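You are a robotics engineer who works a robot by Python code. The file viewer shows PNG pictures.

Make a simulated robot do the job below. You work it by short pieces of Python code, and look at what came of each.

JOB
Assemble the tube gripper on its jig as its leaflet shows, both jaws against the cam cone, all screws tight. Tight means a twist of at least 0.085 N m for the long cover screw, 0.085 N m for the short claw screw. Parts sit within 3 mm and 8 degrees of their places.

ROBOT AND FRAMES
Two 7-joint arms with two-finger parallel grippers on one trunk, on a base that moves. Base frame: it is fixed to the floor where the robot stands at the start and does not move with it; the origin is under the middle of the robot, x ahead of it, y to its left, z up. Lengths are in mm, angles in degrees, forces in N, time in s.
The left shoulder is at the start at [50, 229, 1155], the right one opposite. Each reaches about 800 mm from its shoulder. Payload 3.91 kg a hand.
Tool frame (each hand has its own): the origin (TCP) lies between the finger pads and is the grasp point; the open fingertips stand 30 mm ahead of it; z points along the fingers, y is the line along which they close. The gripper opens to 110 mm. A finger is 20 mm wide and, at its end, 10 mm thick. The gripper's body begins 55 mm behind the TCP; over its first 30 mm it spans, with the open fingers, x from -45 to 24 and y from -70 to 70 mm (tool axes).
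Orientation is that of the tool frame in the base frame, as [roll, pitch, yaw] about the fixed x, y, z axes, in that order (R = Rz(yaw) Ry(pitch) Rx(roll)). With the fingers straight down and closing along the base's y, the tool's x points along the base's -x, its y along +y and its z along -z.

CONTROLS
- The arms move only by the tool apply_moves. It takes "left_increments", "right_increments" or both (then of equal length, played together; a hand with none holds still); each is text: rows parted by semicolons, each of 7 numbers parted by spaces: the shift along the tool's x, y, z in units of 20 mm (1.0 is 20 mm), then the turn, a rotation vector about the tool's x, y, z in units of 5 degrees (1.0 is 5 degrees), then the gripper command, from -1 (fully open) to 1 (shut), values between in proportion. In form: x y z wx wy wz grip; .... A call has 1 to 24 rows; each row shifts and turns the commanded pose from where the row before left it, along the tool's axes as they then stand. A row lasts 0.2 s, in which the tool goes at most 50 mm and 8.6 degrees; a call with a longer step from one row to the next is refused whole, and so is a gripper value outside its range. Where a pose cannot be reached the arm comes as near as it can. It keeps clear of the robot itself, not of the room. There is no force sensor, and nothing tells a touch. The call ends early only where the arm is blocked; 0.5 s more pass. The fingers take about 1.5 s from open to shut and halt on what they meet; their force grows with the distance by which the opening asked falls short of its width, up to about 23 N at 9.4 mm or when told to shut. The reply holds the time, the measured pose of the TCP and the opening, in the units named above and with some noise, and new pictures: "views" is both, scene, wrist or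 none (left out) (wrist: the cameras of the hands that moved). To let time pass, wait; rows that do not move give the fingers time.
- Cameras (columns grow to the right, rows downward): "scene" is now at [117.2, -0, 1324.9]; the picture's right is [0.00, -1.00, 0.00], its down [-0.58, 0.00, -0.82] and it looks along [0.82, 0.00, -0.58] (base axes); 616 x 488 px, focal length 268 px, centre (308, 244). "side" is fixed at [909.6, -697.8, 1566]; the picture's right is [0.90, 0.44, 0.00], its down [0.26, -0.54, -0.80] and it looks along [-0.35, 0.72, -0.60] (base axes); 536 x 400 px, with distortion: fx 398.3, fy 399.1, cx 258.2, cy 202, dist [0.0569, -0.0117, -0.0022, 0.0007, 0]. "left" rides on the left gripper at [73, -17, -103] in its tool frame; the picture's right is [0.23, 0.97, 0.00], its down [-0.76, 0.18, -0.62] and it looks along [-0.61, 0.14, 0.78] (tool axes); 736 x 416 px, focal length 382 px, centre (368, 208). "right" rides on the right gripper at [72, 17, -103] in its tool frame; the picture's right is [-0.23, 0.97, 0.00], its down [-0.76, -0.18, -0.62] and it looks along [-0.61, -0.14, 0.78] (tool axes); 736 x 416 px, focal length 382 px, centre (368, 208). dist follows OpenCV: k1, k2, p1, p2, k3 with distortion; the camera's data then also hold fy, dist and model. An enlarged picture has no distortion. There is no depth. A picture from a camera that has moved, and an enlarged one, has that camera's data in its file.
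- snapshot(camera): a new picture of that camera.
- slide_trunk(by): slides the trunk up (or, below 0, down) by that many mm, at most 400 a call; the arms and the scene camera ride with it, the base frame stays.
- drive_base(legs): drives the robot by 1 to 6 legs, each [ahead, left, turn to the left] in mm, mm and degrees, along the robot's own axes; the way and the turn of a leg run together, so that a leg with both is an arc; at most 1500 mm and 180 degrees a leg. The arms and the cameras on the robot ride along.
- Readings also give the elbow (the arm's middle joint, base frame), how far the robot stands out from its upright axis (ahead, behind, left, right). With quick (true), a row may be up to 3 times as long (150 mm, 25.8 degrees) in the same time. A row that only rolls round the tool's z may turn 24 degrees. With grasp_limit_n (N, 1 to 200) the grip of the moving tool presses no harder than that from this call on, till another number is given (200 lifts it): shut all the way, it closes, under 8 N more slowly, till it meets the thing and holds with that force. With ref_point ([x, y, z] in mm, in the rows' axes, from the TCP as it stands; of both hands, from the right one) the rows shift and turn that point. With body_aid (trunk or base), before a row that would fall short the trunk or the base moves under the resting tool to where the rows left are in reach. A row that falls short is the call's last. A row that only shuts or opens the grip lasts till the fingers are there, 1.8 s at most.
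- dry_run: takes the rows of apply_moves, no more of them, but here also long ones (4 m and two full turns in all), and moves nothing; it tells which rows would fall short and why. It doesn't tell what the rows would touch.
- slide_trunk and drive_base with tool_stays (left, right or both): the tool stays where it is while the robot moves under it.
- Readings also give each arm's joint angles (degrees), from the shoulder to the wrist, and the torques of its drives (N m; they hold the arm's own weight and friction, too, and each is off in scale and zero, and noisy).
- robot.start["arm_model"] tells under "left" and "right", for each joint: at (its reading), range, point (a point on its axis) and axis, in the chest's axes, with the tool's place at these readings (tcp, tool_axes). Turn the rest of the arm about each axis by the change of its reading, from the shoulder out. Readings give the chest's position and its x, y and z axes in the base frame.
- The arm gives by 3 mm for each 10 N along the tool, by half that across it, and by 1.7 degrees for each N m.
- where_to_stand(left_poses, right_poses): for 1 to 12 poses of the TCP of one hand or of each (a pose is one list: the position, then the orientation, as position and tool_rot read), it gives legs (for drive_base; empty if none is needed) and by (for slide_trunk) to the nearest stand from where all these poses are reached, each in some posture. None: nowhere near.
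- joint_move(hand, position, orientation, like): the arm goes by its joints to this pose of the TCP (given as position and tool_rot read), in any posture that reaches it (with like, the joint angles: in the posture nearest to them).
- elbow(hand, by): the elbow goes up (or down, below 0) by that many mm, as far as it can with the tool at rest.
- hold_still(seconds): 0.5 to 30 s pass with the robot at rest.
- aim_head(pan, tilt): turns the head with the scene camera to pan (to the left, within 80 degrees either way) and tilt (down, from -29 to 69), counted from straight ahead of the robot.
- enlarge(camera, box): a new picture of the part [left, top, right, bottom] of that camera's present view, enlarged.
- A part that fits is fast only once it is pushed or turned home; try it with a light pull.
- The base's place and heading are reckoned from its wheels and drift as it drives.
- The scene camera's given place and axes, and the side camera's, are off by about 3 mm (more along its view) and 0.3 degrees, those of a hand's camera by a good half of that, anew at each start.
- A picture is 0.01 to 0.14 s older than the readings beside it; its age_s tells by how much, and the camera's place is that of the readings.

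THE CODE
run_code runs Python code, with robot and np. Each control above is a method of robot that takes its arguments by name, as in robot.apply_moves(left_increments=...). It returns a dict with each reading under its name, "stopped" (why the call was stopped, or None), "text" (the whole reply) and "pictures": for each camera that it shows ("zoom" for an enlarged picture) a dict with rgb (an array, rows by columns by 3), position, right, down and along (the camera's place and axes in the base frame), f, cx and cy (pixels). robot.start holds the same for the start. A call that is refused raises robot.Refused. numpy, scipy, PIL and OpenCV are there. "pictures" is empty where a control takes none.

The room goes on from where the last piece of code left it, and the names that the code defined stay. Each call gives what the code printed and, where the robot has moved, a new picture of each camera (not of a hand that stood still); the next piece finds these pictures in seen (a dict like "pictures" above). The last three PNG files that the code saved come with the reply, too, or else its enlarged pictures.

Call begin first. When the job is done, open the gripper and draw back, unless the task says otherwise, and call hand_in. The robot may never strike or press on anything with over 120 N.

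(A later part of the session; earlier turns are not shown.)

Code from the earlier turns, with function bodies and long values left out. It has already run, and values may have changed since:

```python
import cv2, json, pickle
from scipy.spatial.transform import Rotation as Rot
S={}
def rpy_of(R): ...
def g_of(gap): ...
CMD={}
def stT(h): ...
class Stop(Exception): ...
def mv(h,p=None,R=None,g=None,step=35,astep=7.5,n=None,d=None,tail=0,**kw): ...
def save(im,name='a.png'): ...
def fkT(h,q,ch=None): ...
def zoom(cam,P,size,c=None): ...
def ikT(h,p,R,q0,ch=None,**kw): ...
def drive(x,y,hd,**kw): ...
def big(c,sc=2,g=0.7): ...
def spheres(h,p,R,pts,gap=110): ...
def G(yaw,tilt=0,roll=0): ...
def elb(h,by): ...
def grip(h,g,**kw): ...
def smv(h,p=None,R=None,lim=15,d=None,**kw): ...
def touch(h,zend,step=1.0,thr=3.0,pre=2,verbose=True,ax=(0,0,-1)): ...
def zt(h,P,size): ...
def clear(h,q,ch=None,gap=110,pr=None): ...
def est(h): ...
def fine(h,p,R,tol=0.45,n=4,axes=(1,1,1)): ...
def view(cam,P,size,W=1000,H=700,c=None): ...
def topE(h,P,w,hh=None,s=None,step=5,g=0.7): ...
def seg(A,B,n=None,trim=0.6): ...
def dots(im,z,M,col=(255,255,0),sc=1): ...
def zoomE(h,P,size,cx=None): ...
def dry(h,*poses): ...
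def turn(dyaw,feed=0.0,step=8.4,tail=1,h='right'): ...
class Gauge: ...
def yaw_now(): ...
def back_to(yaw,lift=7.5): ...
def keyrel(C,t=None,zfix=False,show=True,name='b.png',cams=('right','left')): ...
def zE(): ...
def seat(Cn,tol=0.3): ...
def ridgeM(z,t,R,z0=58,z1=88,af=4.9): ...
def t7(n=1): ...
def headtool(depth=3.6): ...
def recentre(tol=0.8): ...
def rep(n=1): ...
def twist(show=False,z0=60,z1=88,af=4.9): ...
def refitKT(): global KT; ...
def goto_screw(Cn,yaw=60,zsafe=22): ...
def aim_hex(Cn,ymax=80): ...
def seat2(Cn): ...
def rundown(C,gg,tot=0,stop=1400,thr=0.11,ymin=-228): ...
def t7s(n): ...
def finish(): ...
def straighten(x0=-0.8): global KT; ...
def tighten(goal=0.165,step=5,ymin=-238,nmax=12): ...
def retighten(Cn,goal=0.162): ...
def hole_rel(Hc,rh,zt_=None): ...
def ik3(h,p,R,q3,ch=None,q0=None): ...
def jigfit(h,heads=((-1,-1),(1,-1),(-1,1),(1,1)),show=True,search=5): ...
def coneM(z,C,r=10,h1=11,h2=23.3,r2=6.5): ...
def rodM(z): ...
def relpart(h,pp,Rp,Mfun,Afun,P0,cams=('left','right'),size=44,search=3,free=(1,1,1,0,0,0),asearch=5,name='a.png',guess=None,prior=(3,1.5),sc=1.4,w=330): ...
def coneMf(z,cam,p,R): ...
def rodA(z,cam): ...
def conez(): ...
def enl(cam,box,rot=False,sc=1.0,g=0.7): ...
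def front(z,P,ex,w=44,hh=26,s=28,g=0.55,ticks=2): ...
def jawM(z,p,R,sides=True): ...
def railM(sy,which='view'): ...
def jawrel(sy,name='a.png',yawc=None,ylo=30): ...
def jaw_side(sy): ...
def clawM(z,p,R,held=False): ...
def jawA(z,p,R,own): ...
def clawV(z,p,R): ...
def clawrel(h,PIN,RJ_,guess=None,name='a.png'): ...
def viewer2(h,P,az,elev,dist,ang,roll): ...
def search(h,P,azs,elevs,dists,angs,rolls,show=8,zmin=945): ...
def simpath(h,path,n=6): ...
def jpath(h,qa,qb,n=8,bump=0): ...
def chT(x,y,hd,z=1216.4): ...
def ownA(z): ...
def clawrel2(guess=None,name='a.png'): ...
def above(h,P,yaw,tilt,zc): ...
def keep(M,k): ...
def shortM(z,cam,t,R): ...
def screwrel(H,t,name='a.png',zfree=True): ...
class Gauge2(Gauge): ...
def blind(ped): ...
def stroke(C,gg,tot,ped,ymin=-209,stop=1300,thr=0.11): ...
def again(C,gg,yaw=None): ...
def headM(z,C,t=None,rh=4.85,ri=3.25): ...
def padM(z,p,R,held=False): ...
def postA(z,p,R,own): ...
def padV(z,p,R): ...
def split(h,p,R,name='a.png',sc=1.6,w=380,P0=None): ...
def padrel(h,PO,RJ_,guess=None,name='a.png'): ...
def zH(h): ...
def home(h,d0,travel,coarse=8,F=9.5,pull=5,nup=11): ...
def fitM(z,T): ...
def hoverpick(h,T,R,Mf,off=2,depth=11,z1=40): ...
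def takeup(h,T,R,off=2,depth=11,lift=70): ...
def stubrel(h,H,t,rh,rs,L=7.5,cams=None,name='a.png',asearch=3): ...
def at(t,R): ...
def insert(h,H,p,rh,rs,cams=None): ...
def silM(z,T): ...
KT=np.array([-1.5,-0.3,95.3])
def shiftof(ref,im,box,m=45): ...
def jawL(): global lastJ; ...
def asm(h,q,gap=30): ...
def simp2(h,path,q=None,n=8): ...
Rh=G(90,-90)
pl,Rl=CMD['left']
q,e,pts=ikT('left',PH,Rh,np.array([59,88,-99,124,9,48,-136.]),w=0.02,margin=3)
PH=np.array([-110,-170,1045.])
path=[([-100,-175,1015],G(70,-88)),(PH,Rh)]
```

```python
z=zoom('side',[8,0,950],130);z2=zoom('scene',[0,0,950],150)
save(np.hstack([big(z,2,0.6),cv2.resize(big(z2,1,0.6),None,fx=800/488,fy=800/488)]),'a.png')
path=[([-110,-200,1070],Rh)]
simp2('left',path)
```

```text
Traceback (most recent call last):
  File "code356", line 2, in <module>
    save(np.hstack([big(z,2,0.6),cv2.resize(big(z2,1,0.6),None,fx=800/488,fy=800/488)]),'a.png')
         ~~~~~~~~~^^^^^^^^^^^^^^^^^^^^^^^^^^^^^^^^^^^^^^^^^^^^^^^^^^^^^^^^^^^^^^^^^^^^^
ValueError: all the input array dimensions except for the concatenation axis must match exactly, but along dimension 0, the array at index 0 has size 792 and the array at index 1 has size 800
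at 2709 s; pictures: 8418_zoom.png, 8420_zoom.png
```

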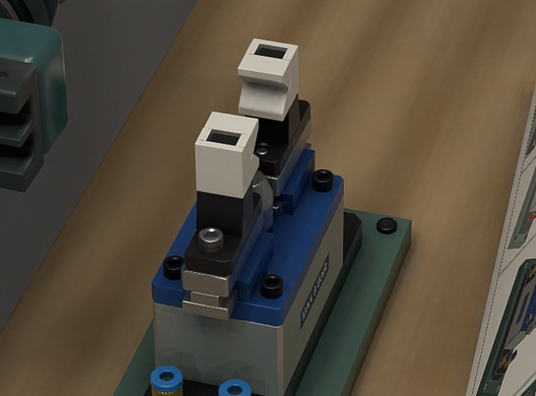

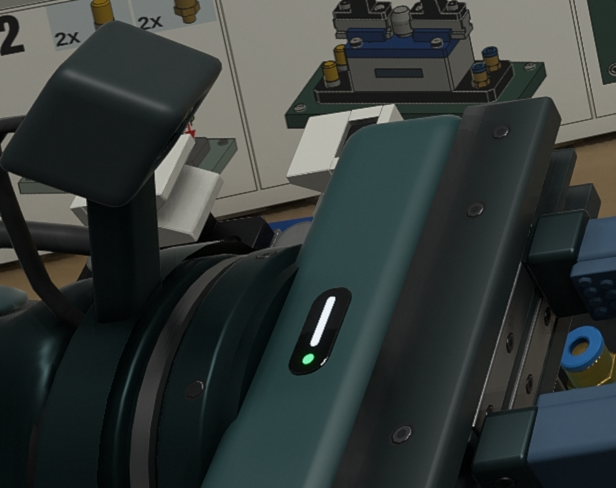

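```python
def safe(h,path,lim=25,n=10,**kw):
    for p,R in path:
        q=np.array(S[h+'_joint angles'],float);p0,R0=CMD[h];rv=Rot.from_matrix(R0.T@R).as_rotvec();m=(999,'')
        for s in np.linspace(0,1,n+1)[1:]:
            q,e,pts=ikT(h,p0+(np.array(p)-p0)*s,R0@Rot.from_rotvec(rv*s).as_matrix(),q,w=0.02,margin=0.5);m=min(m,asm(h,q,S[h+'_finger_gap']))
        if m[0]<lim: print('TOO NEAR',p,m);raise Stop()
        smv(h,p,R,**kw)
pl,Rl=est('left');print(pl,rpy_of(Rl))
Kp=pl+Rl@[0,0,20.6]+[0,0,-37]   # where the key's tip shall be
PR=Kp-G(0)@KT;print(PR)
path=[([-120,-330,1115],G(0)),(PR+[0,-45,0],G(0))]
simp2('right',path+[(PR,G(0))]);dry('right',*path,(PR,G(0)))
safe('right',path,tail=2)
zl=zt('left',[-15,0,55],110);save(big(zl,1.6,0.6))
```

```text
[-109.3  -169.31 1047.32] [-178.61  -89.86  -91.54]
[-110.86 -189.61 1105.57]
[-120 -330 1115] [ 97.  22. -79. 119. -78.  98. -90.] 0.0 asm (262, 'fing') other 105 elb [-142. -626. 1257.] wr [-120. -330. 1305.]
[-111. -235. 1106.] [ 97.   4. -82. 106. -81.  96. -86.] 0.0 asm (182, 'fing') other 25 elb [-112. -533. 1260.] wr [-111. -235. 1296.]
[-111. -190. 1106.] [ 98.  -5. -83.  98. -81.  96. -86.] 0.0 asm (155, 'fing') other 19 elb [-108. -489. 1263.] wr [-111. -190. 1296.]
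every row is in reach
right p [-116.65 -329.12 1115.5 ] err [3.35 0.88 0.5 ] rerr [0.1  0.1  0.15] gap 4.7 j [ 96  21 -79 118 -78  98 -91] elb [-139. -625. 1256.] t 2710.6 
right p [-108.82 -234.49 1105.8 ] err [2.04 0.12 0.23] rerr [0.1  0.1  0.05] gap 4.7 j [ 97   3 -82 105 -81  96 -87] elb [-108. -534. 1259.] t 2711.8 
    {'leaf': (300, 'fing'), 'wallL': (615, 'body'), 'wallB': (522, 'upper'), 'other': (33, 'fing/fing')}
at 2712 s; pictures: scene, right, left, side, a.png
```

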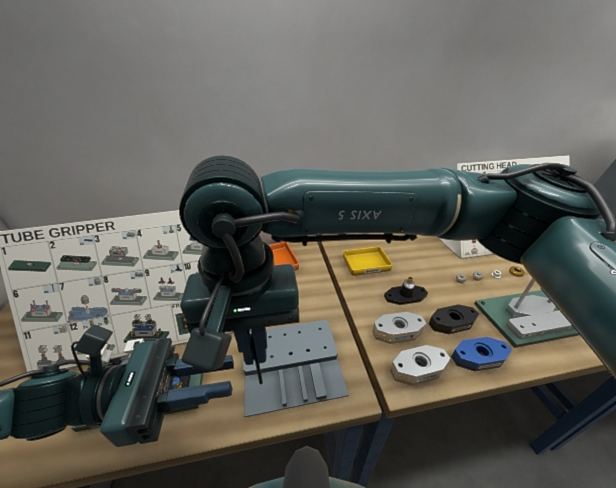

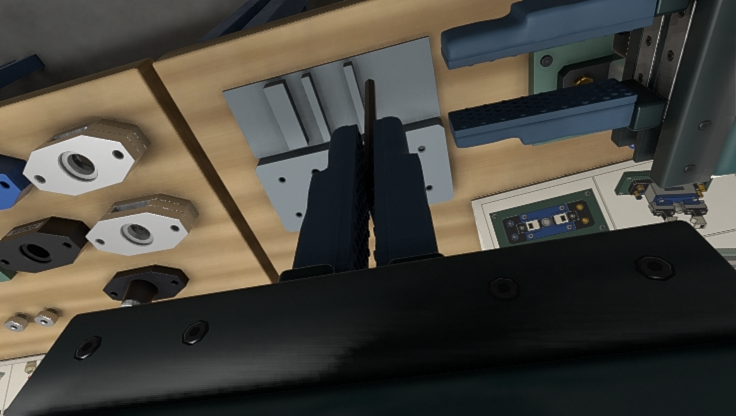

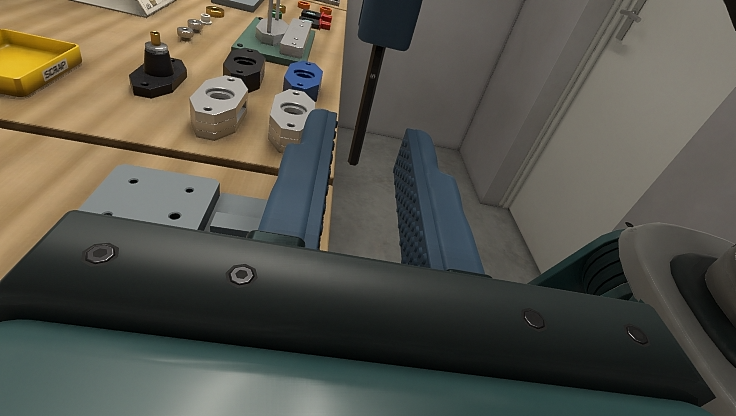

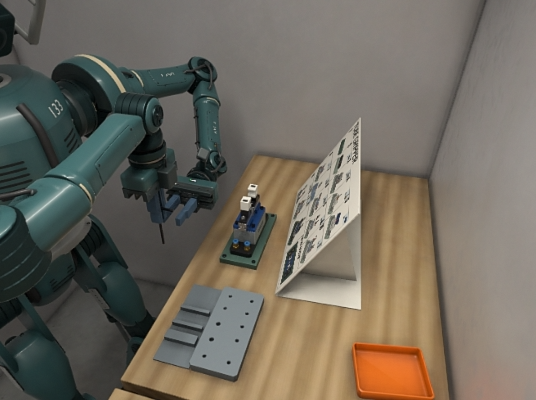

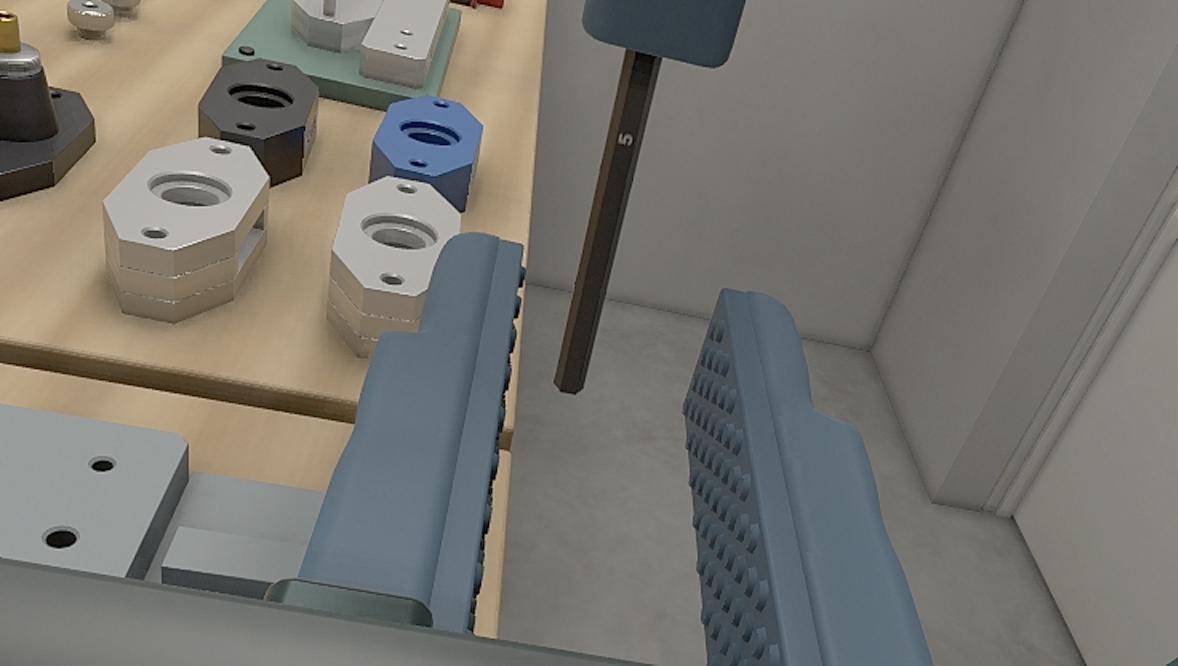

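```python
mv('right',PR+[-1.5,0,0],step=10,tail=2);fine('right',PR,G(0),tol=0.6,n=2)
pl,Rl=est('left');pr,Rr=est('right');tipL=(pr+Rr@KT-pl)@Rl;print('tip in left',tipL)
zl=zt('left',[-12,0,20],80);im=big(zl,1.3,0.6);dots(im,zl,seg(tipL,tipL+[65,0,0],n=30),sc=1.3)
zr=zoomE('right',pl+Rl@[10,0,20],60);im2=big(zr,1.3,0.6)
for sg in (-1,1): dots(im2,zr,seg(pl+Rl@[10,sg*12.7,30],pl+Rl@[10,sg*12.7,0],n=16),(255,0,0),sc=1.3)
save(np.hstack([im,im2]))
```

```text
fine right err [ 1.2   0.68 -0.23] [ 0.18  0.09 -0.06]
tip in left [-36.38  -0.71  19.13]
at 2714 s; pictures: scene, right, side, a.png
```

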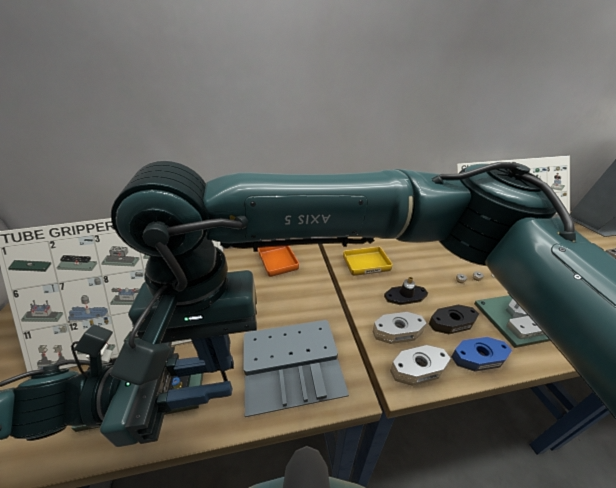

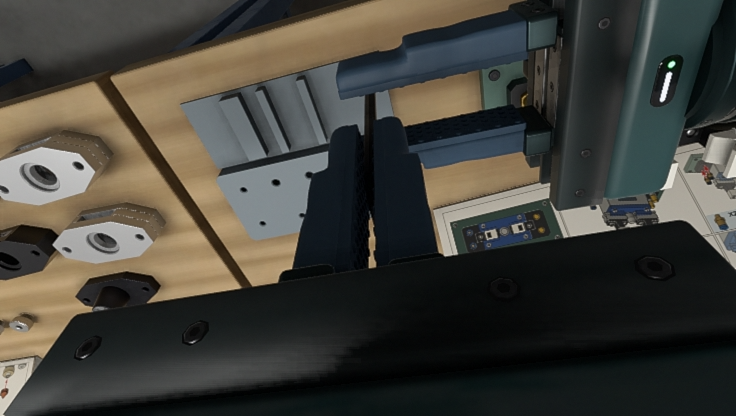

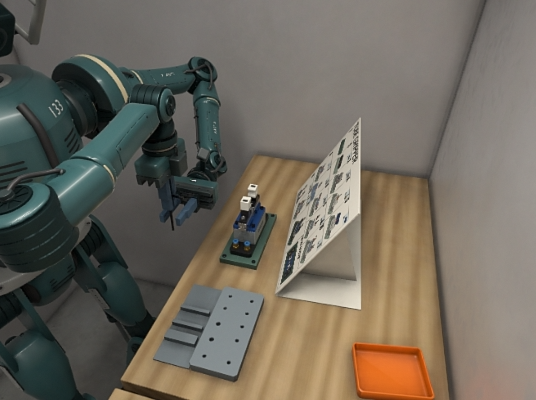

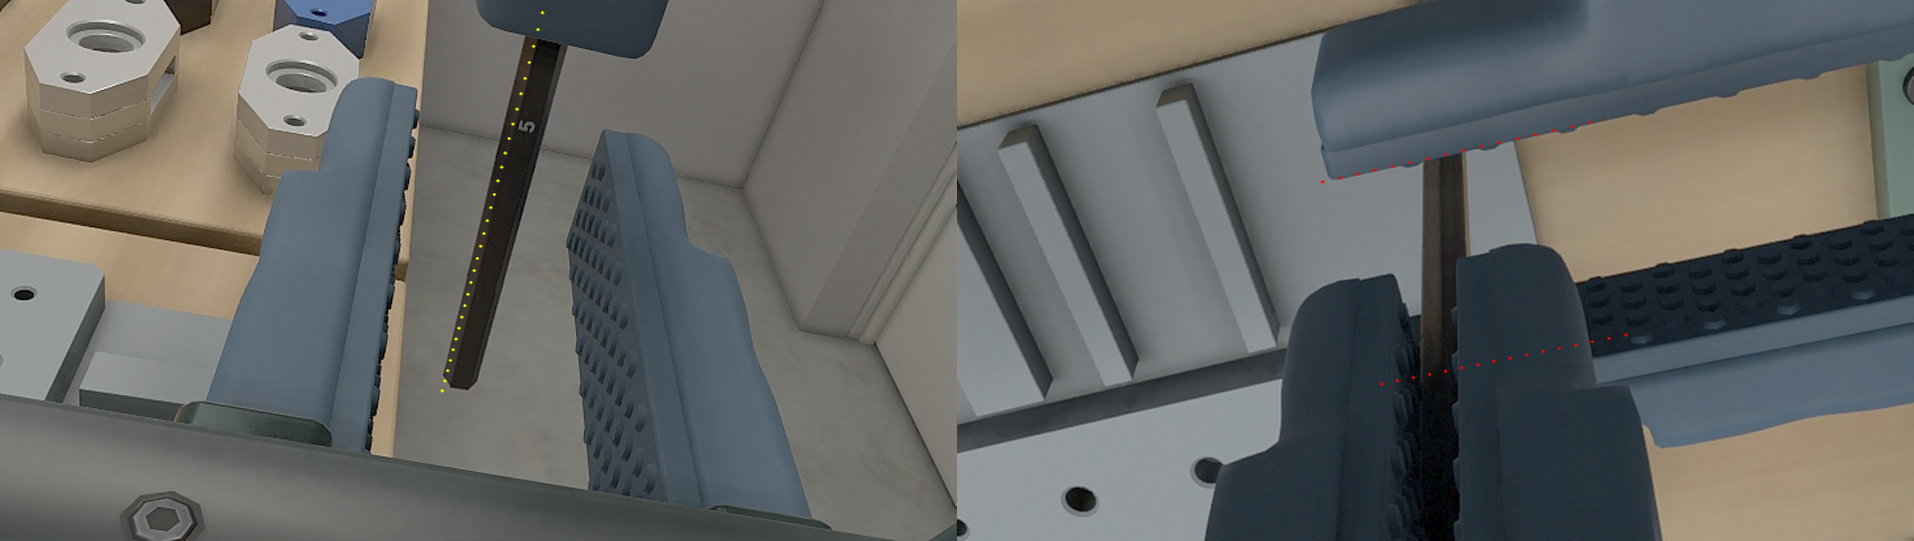

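```python
mv('right',d=[0.5,-1,0],tail=1)
grip('left',1);print(S['left_finger_gap'],S['right_finger_gap'])
assert 3<S['left_finger_gap']<7.5
grip('right',g_of(34))
zl=zt('left',[0,0,20],120);zr=zt('right',[0,0,30],90);save(np.hstack([big(zl,1.2,0.6),big(zr,1.2,0.6)]))
```

```text
gap 4.6 
4.6 4.7
gap 33.6
at 2717 s; pictures: scene, right, left, side, a.png
```

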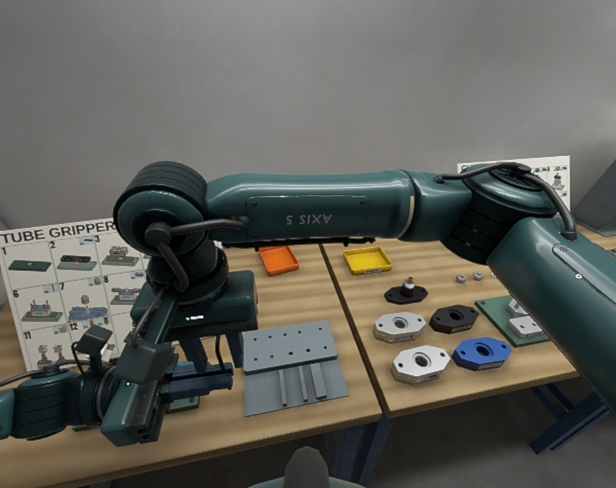

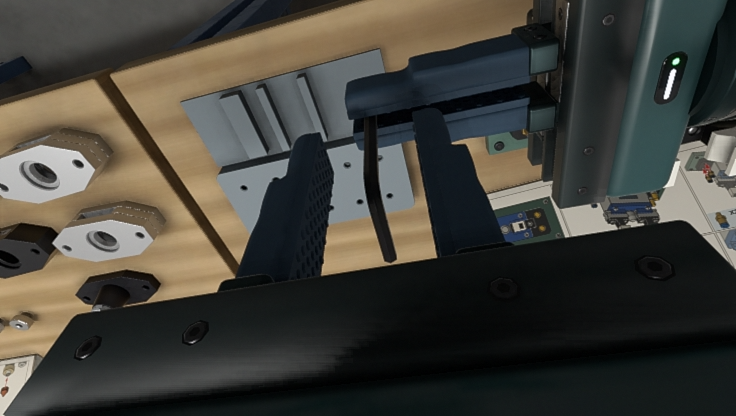

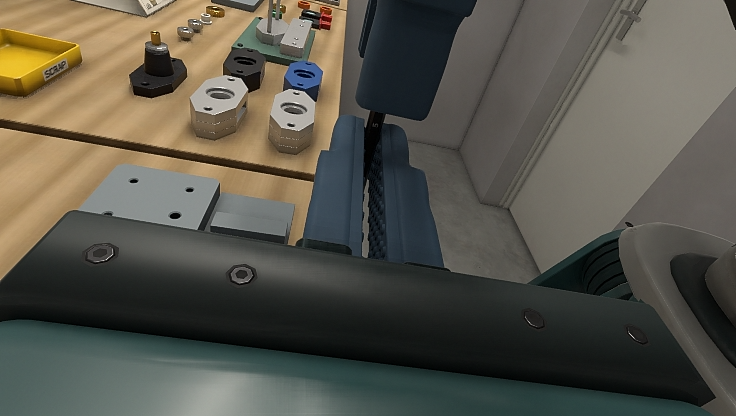

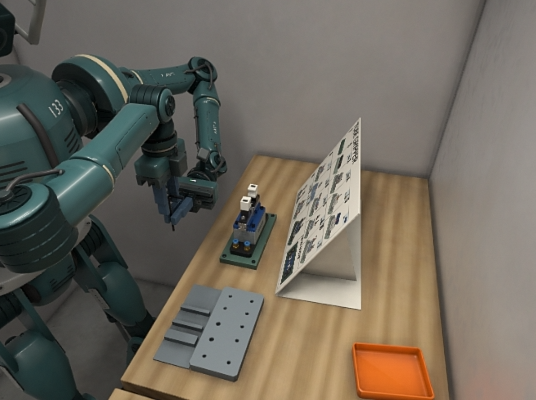

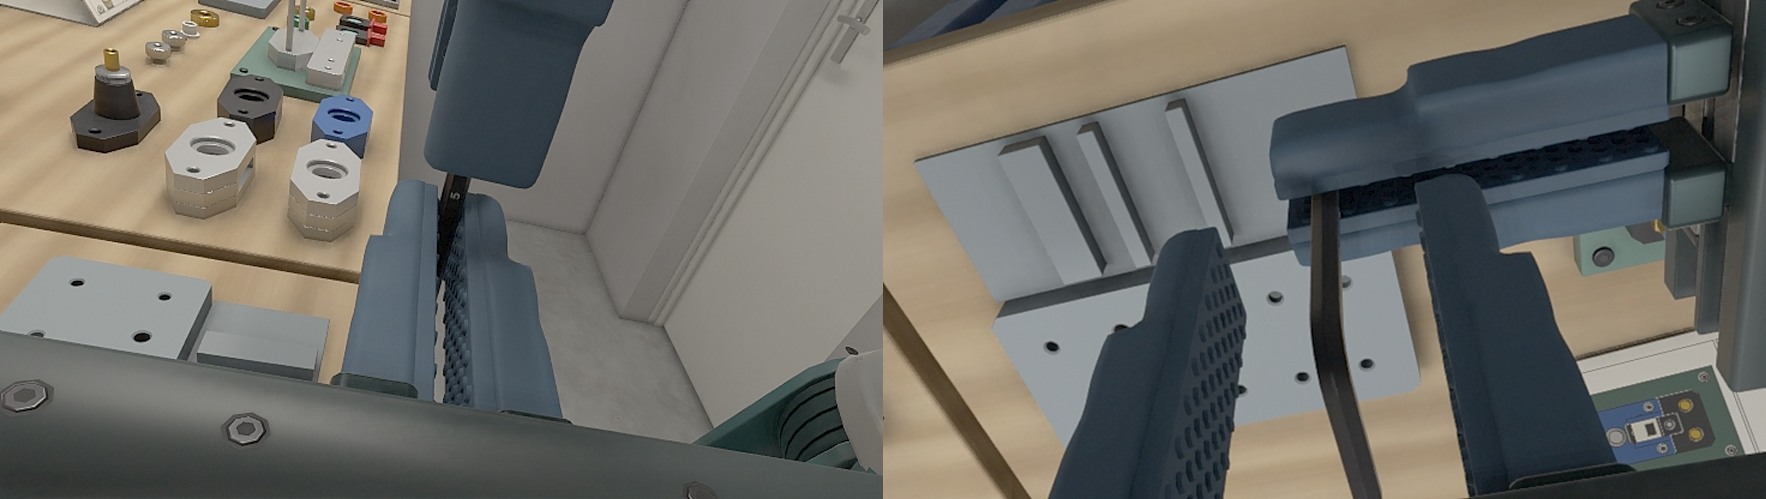

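```python
mv('right',d=[0,0,58],step=12,tail=1);safe('right',[([-90,-320,1160],G(0))],tail=2)
im,zt_=topE('right',[-45,-295,866],120,150,6,step=10);save(im)
safe('right',[([-150,-520,1140],G(-20))],g=g_of(60))
path=[([-110,-200,1065],G(90,-60)),([-95,-250,1050],G(90,-30)),([-64,-285,1000],G(90)),([-64,-285,920],G(90))]
simp2('left',path+[([-64,-285,885],G(90))]);dry('left',*path,([-64,-285,885],G(90)))
```

```text
right p [ -90.96 -321.04 1160.2 ] err [-0.96 -1.04  0.2 ] rerr [ 0.   -0.2   0.05] gap 33.6 j [104  19 -79 109 -72 100 -96] elb [-145. -612. 1294.] t 2720.2 
right p [-150.49 -519.06 1142.5 ] err [-0.49  0.94  2.5 ] rerr [-0.12  0.26  0.05] gap 59.6 j [102  62 -78 131 -70 104 -97] elb [-299. -771. 1257.] t 2722.0 
[-110 -200 1065] [  99.   76. -115.  142.  -69.   22.  -37.] 0.0 asm (62, 'back') other 122 elb [-199.  245. 1224.] wr [-110.  -35. 1160.]
[ -95 -250 1050] [ 113.   44. -115.  134.  -87.   43.    7.] 0.0 asm (113, 'back') other 146 elb [ -90.  133. 1301.] wr [ -95. -155. 1215.]
[ -64 -285 1000] [ 112.   15. -117.  112.  -77.   64.    8.] 0.0 asm (155, 'back') other 118 elb [ -47.  -14. 1320.] wr [ -64. -285. 1190.]
[ -64 -285  920] [ 103.   12. -124.  108.  -87.   56.   11.] 0.0 asm (155, 'back') other 119 elb [ -35.  -35. 1275.] wr [ -64. -285. 1110.]
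[ -64 -285  885] [  99.   10. -127.  106.  -91.   54.   12.] 0.0 asm (154, 'back') other 144 elb [ -31.  -45. 1252.] wr [ -64. -285. 1075.]
every row is in reach
at 2722 s; pictures: scene, right, side, a.png
```

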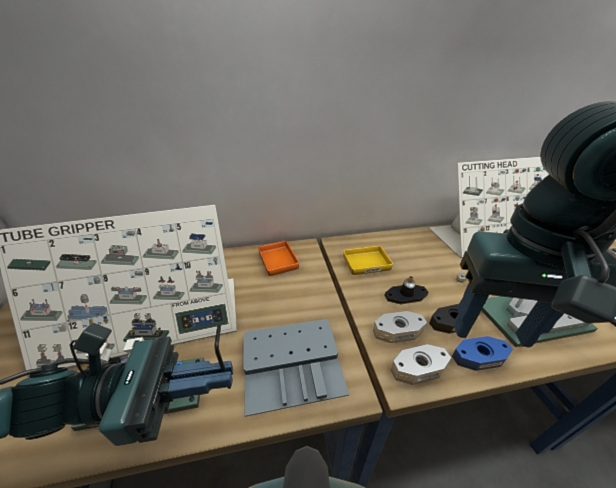

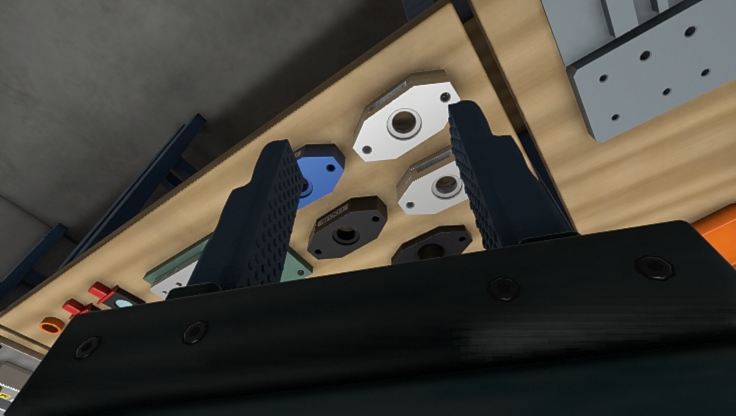

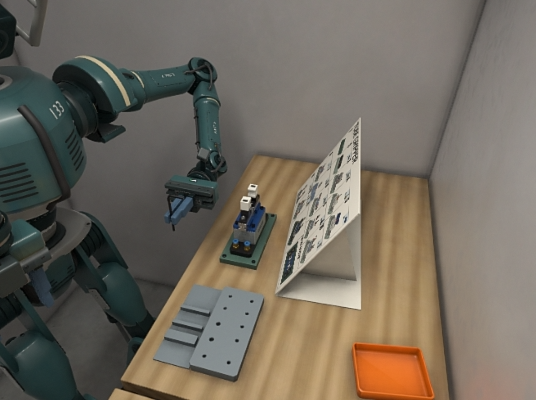

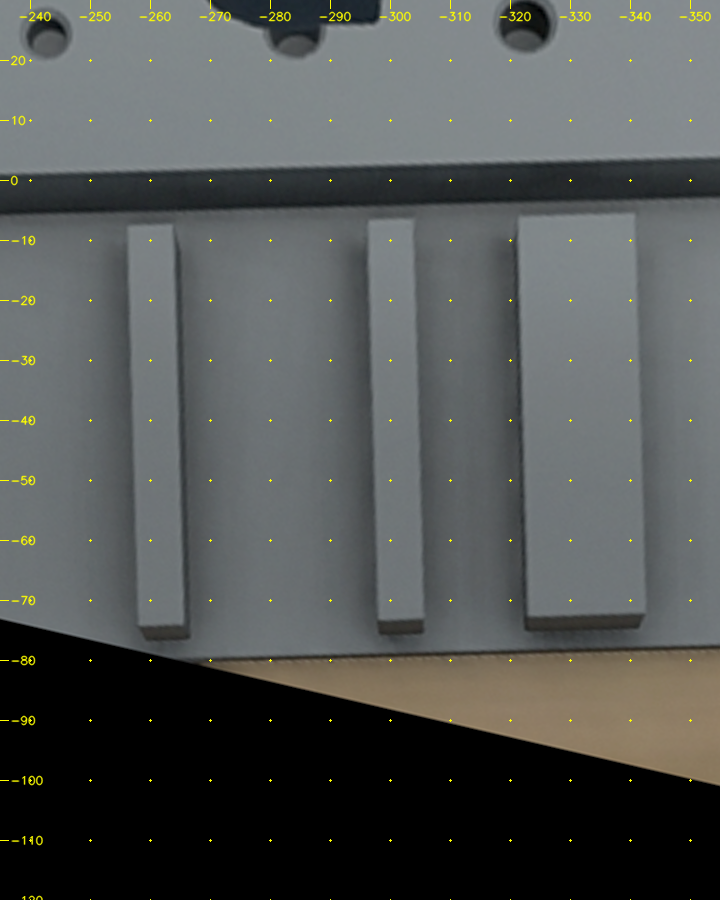

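```python
RHm=G(91.3);PM=np.array([-60,-281.5,889.])
safe('left',[([-110,-200,1065],G(90,-60)),([-95,-250,1050],G(90,-30)),([-62,-281,1000],RHm),(PM+[0,0,30],RHm)],step=22,astep=6)
fine('left',PM+[0,0,25],RHm,tol=0.7,n=2)
im,z_=topE('left',[-50,-295,866],120,90,7,step=10)
a=view('scene',[-55,-295,875],90,900,630);b=view('side',[-50,-295,875],110,800,630)
save(im,'a.png');save(np.hstack([big(a,1,0.6),big(b,1,0.6)]),'b.png')
```

```text
left p [-109.12 -199.5  1066.2 ] err [0.88 0.5  1.2 ] rerr [-0.2   0.   -0.25] gap 4.6 j [ 101   75 -117  141  -67   22  -40] elb [-194.  245. 1231.] t 2723.6 
left p [ -95.42 -248.3  1050.8 ] err [-0.42  1.7   0.8 ] rerr [0.2  0.   0.15] gap 4.6 j [ 119   42 -121  134  -85   38    6] elb [ -96.  124. 1327.] t 2725.2 
left p [ -61.48 -279.66  999.1 ] err [ 0.52  1.34 -0.9 ] rerr [ 0.   -0.1  -0.25] gap 4.6 j [ 116   14 -122  112  -74   58    7] elb [ -57.  -21. 1343.] t 2726.9 
left p [ -58.86 -280.44  920.  ] err [1.14 1.06 1.  ] rerr [-0.1  -0.1  -0.25] gap 4.6 j [ 107    9 -130  108  -83   51   11] elb [ -38.  -46. 1298.] t 2728.8 
fine left err [ 1.04 -0.76  0.6 ] [0.46 0.31 0.32]
at 2730 s; pictures: scene, left, side, a.png, b.png
```

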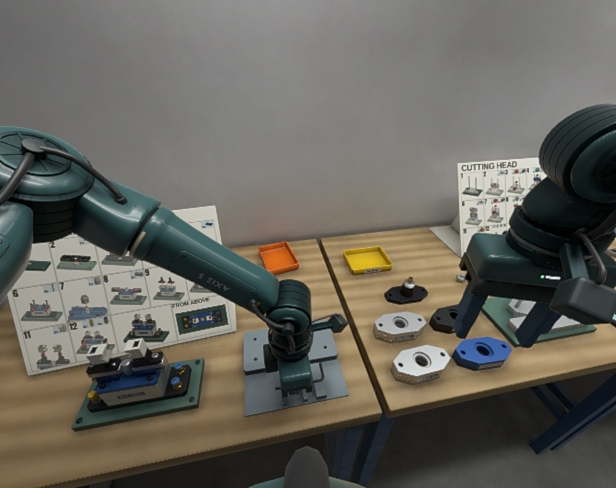

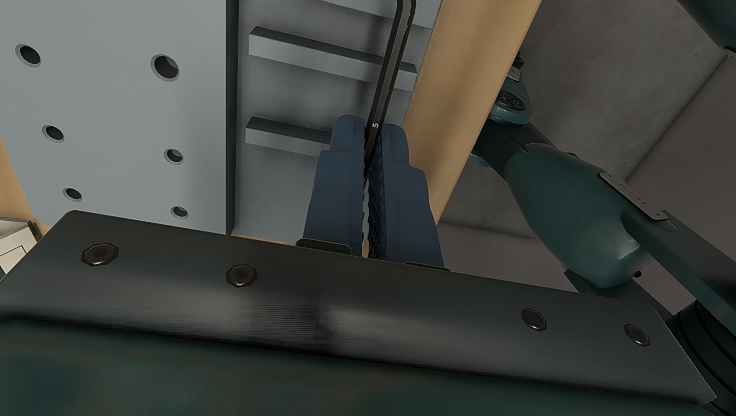

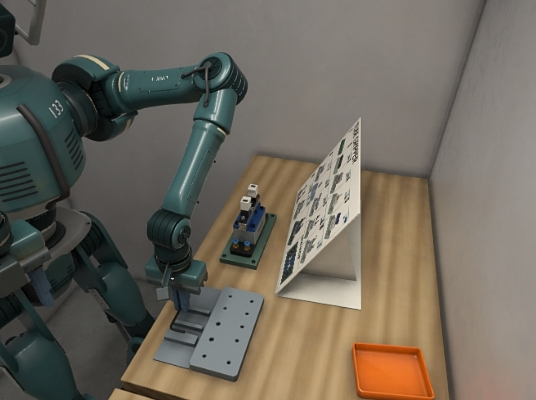

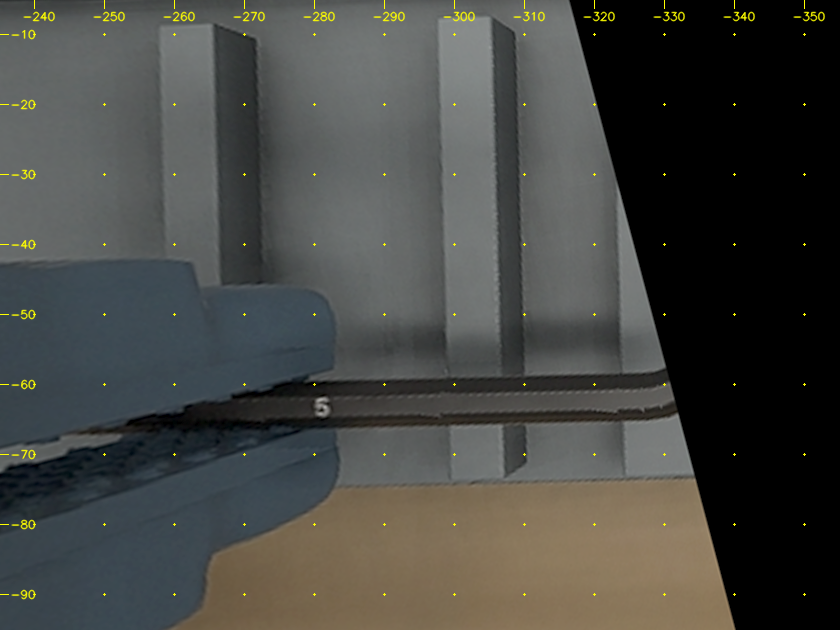

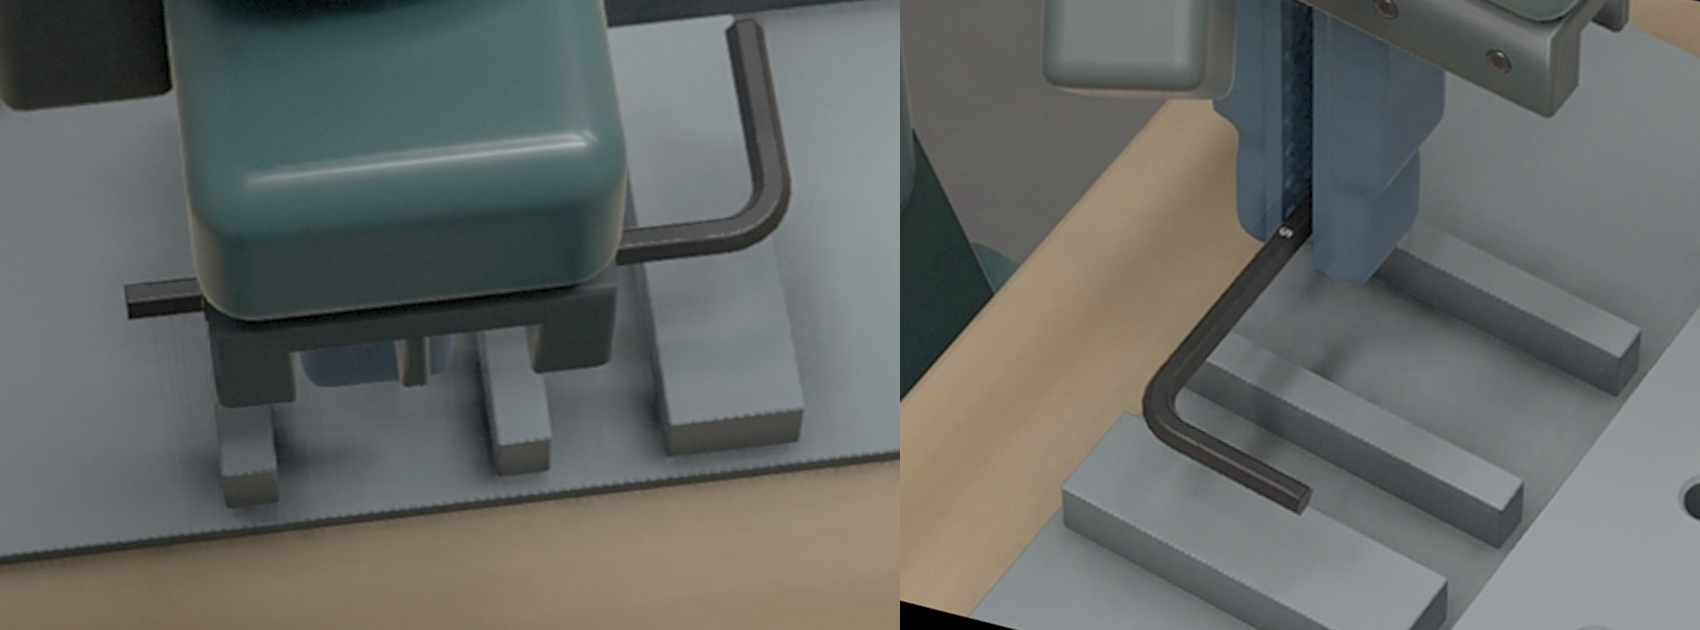

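```python
mv('left',d=[0,1,-19],step=5,tail=1);print(est('left')[0])
hit=touch('left',11,step=0.8,thr=2.5);print(est('left')[0])
a=view('scene',[-55,-295,868],90,900,630);b=view('side',[-45,-300,868],100,800,630)
save(np.hstack([big(a,1,0.6),big(b,1,0.6)]),'b.png')
```

```text
[ -59.53 -280.37  896.09]
touch True cmd [ -59.67 -282.52  887.96] fk [ -59.13 -280.04  889.42] F [2.8 0.6 2.6 2.6 0.8 1.9 0.  0.8 4.2]
[ -59.32 -280.74  889.57]
at 2735 s; pictures: scene, left, side, b.png
```

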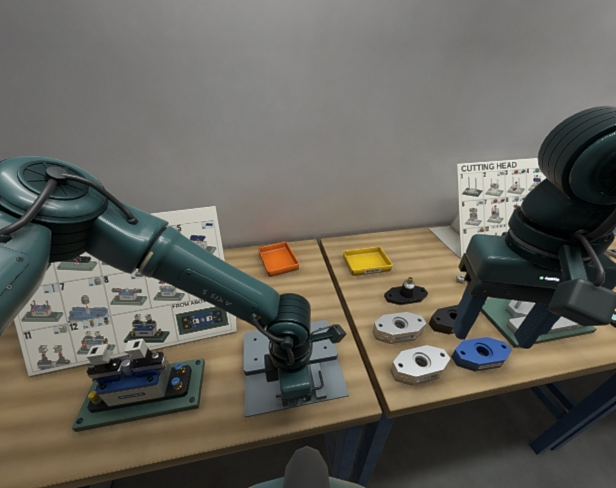

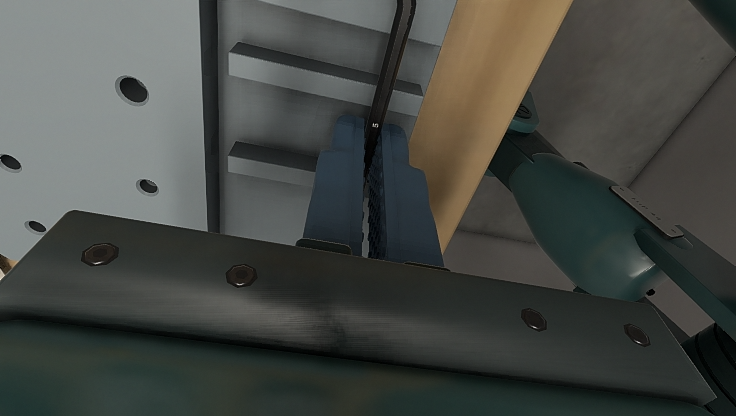

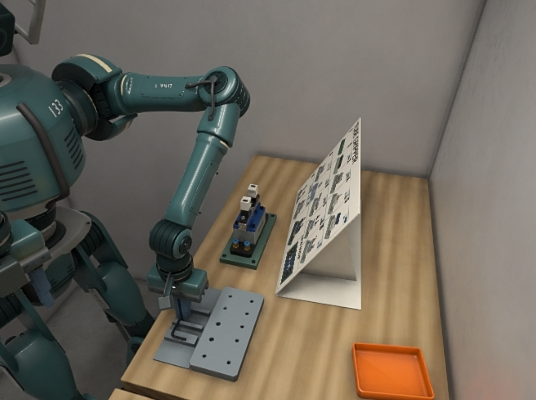

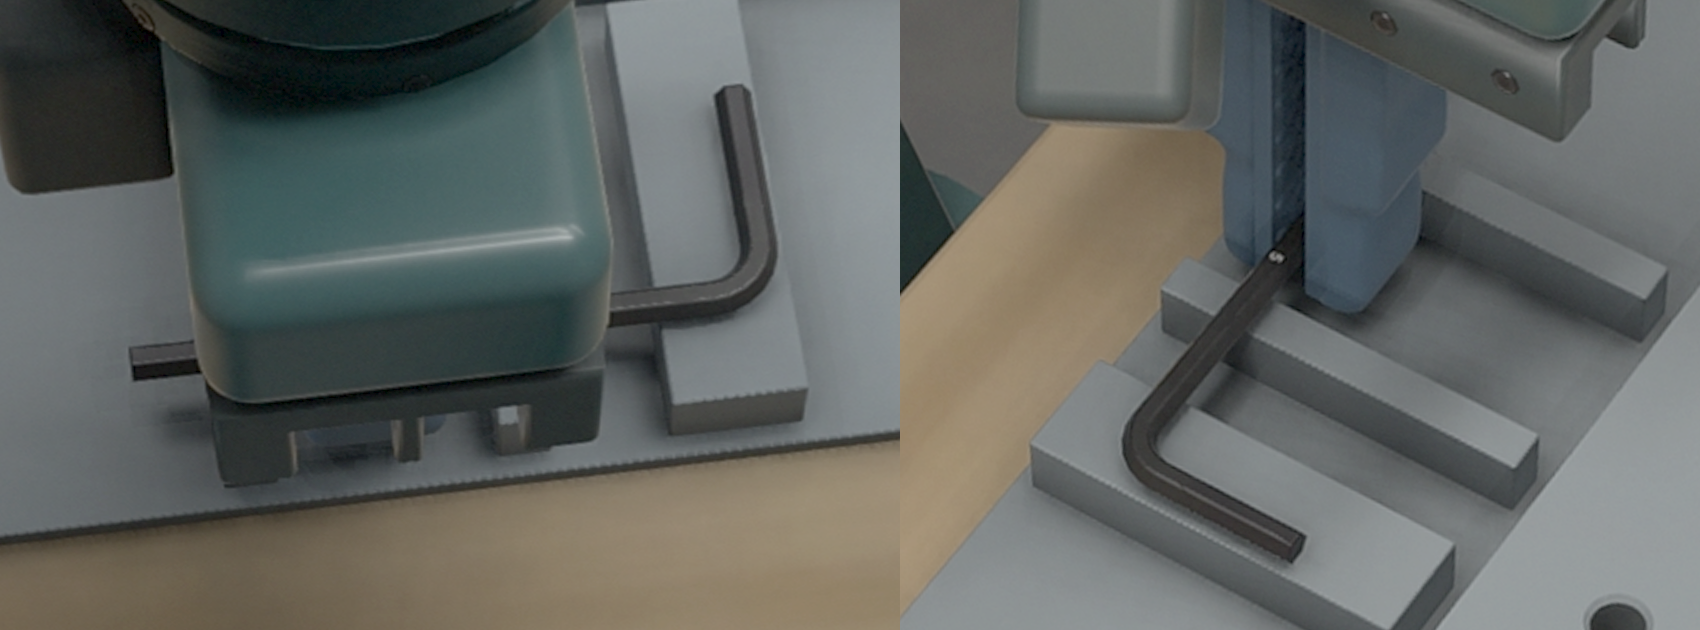

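```python
mv('left',d=[0,0,0.5]);grip('left',g_of(22));mv('left',d=[0,0,30],step=8);safe('left',[([-70,-280,1010],RHm)],step=25)
path=[([-80,-150,1090],G(45)),([-35,17,1080],G(0))]
simp2('left',path);dry('left',*path)
a=view('scene',[-55,-295,868],90,900,630);b=view('side',[-45,-300,868],100,800,630)
save(np.hstack([big(a,1,0.6),big(b,1,0.6)]),'b.png')
```

```text
gap 21.7 
left p [ -69.99 -277.04 1011.1 ] err [0.01 2.96 1.1 ] rerr [ 0.1   0.   -0.15] gap 21.7 j [ 115   16 -119  114  -74   62    8] elb [ -54.  -12. 1341.] t 2739.0 
[ -80 -150 1090] [ 125.   45. -115.  130.  -70.   76.  -48.] 0.0 asm (121, 'fing') other 132 elb [-116.  141. 1346.] wr [ -80. -150. 1280.]
[ -35   17 1080] [ 127.   78. -120.  126.  -80.   91. -125.] 0.0 asm (48, 'fing') other 129 elb [-222.  253. 1261.] wr [ -35.   17. 1270.]
every row is in reach
at 2739 s; pictures: scene, left, side, b.png
```

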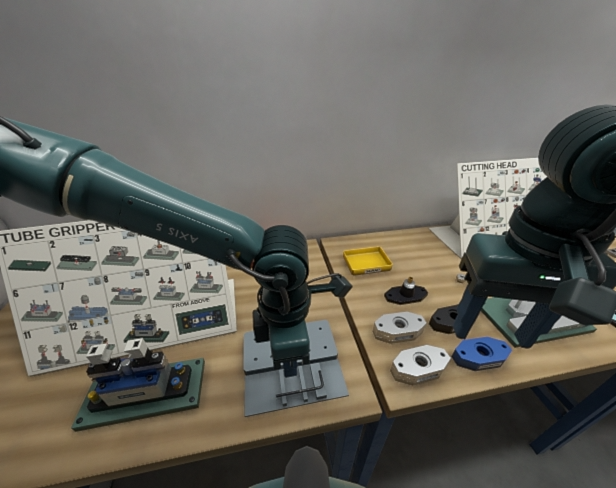

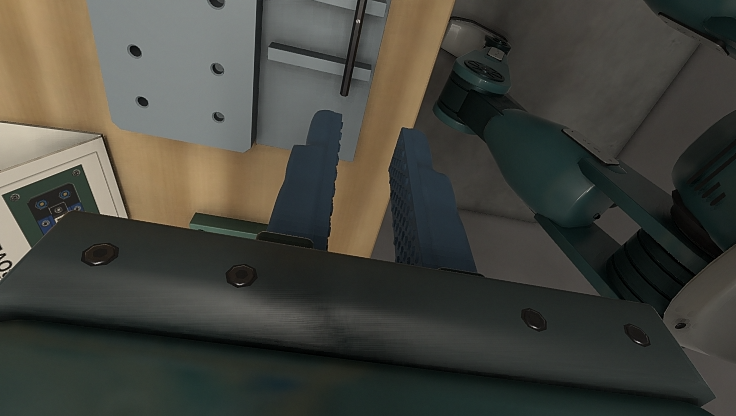

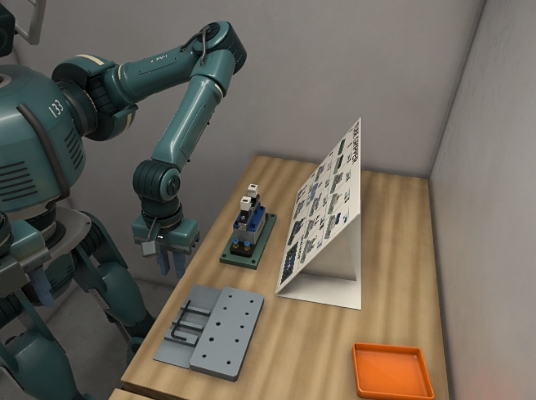

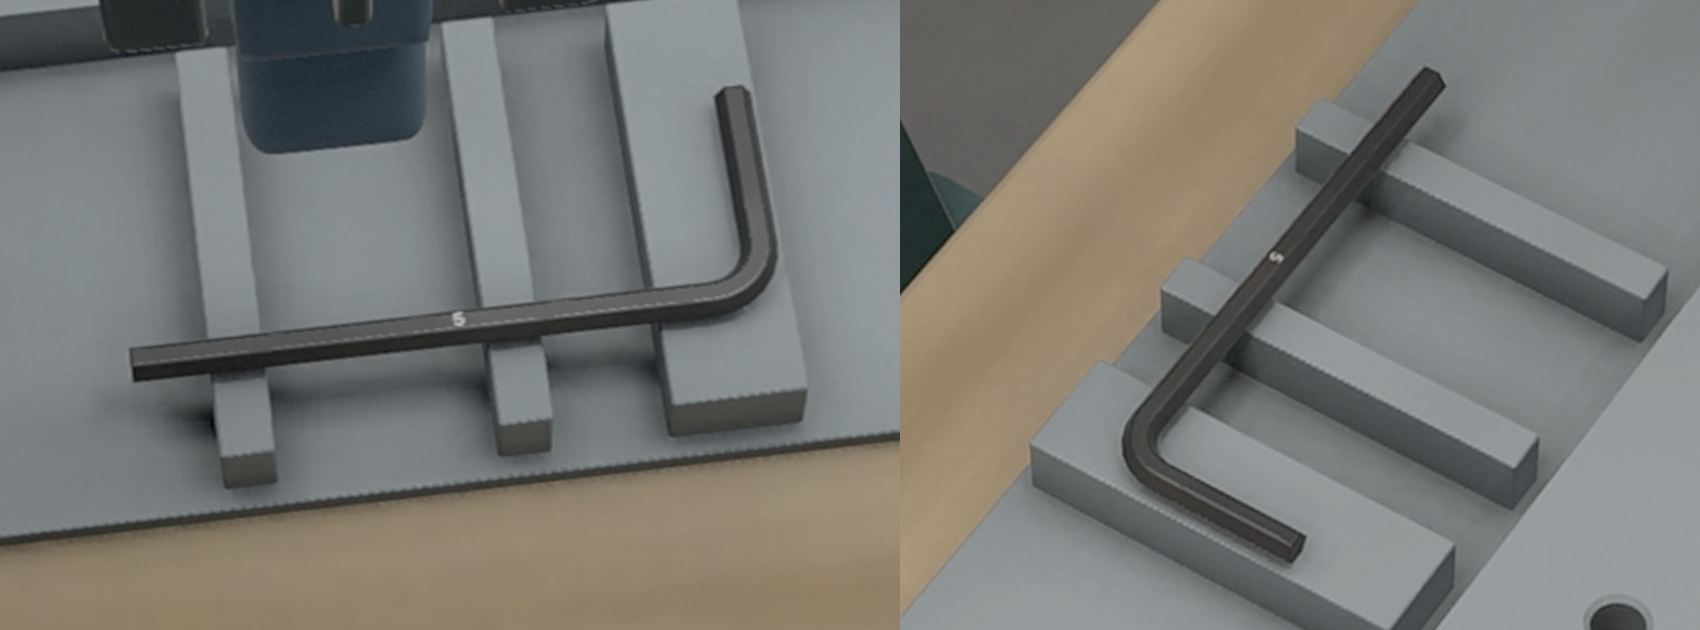

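```python
safe('left',path,g=-1,tail=2)
print(jigfit('left',search=8,show=False))
z6=zoomE('left',[0,2,948],48);z7=zoomE('left',[0,2,945],125)
save(big(z6,2,0.55),'a.png');save(big(z7,2,0.55),'b.png')
```

```text
left p [ -78.77 -149.86 1092.2 ] err [1.23 0.14 2.2 ] rerr [ 0.28 -0.   -0.35] gap 109.2 j [ 125   45 -114  130  -70   77  -49] elb [-118.  139. 1343.] t 2740.9 
left p [ -34.15   17.74 1081.4 ] err [0.85 0.74 1.4 ] rerr [ 0.1  -0.1  -0.25] gap 109.2 j [ 125   78 -118  126  -80   92 -125] elb [-222.  253. 1259.] t 2743.2 
efit [ -4.71   4.53 929.68] [0.   0.   0.18] q 0.38
(array([-4.42,  4.97, -0.85]), 0.18235959947594296)
at 2743 s; pictures: scene, left, side, a.png, b.png
```

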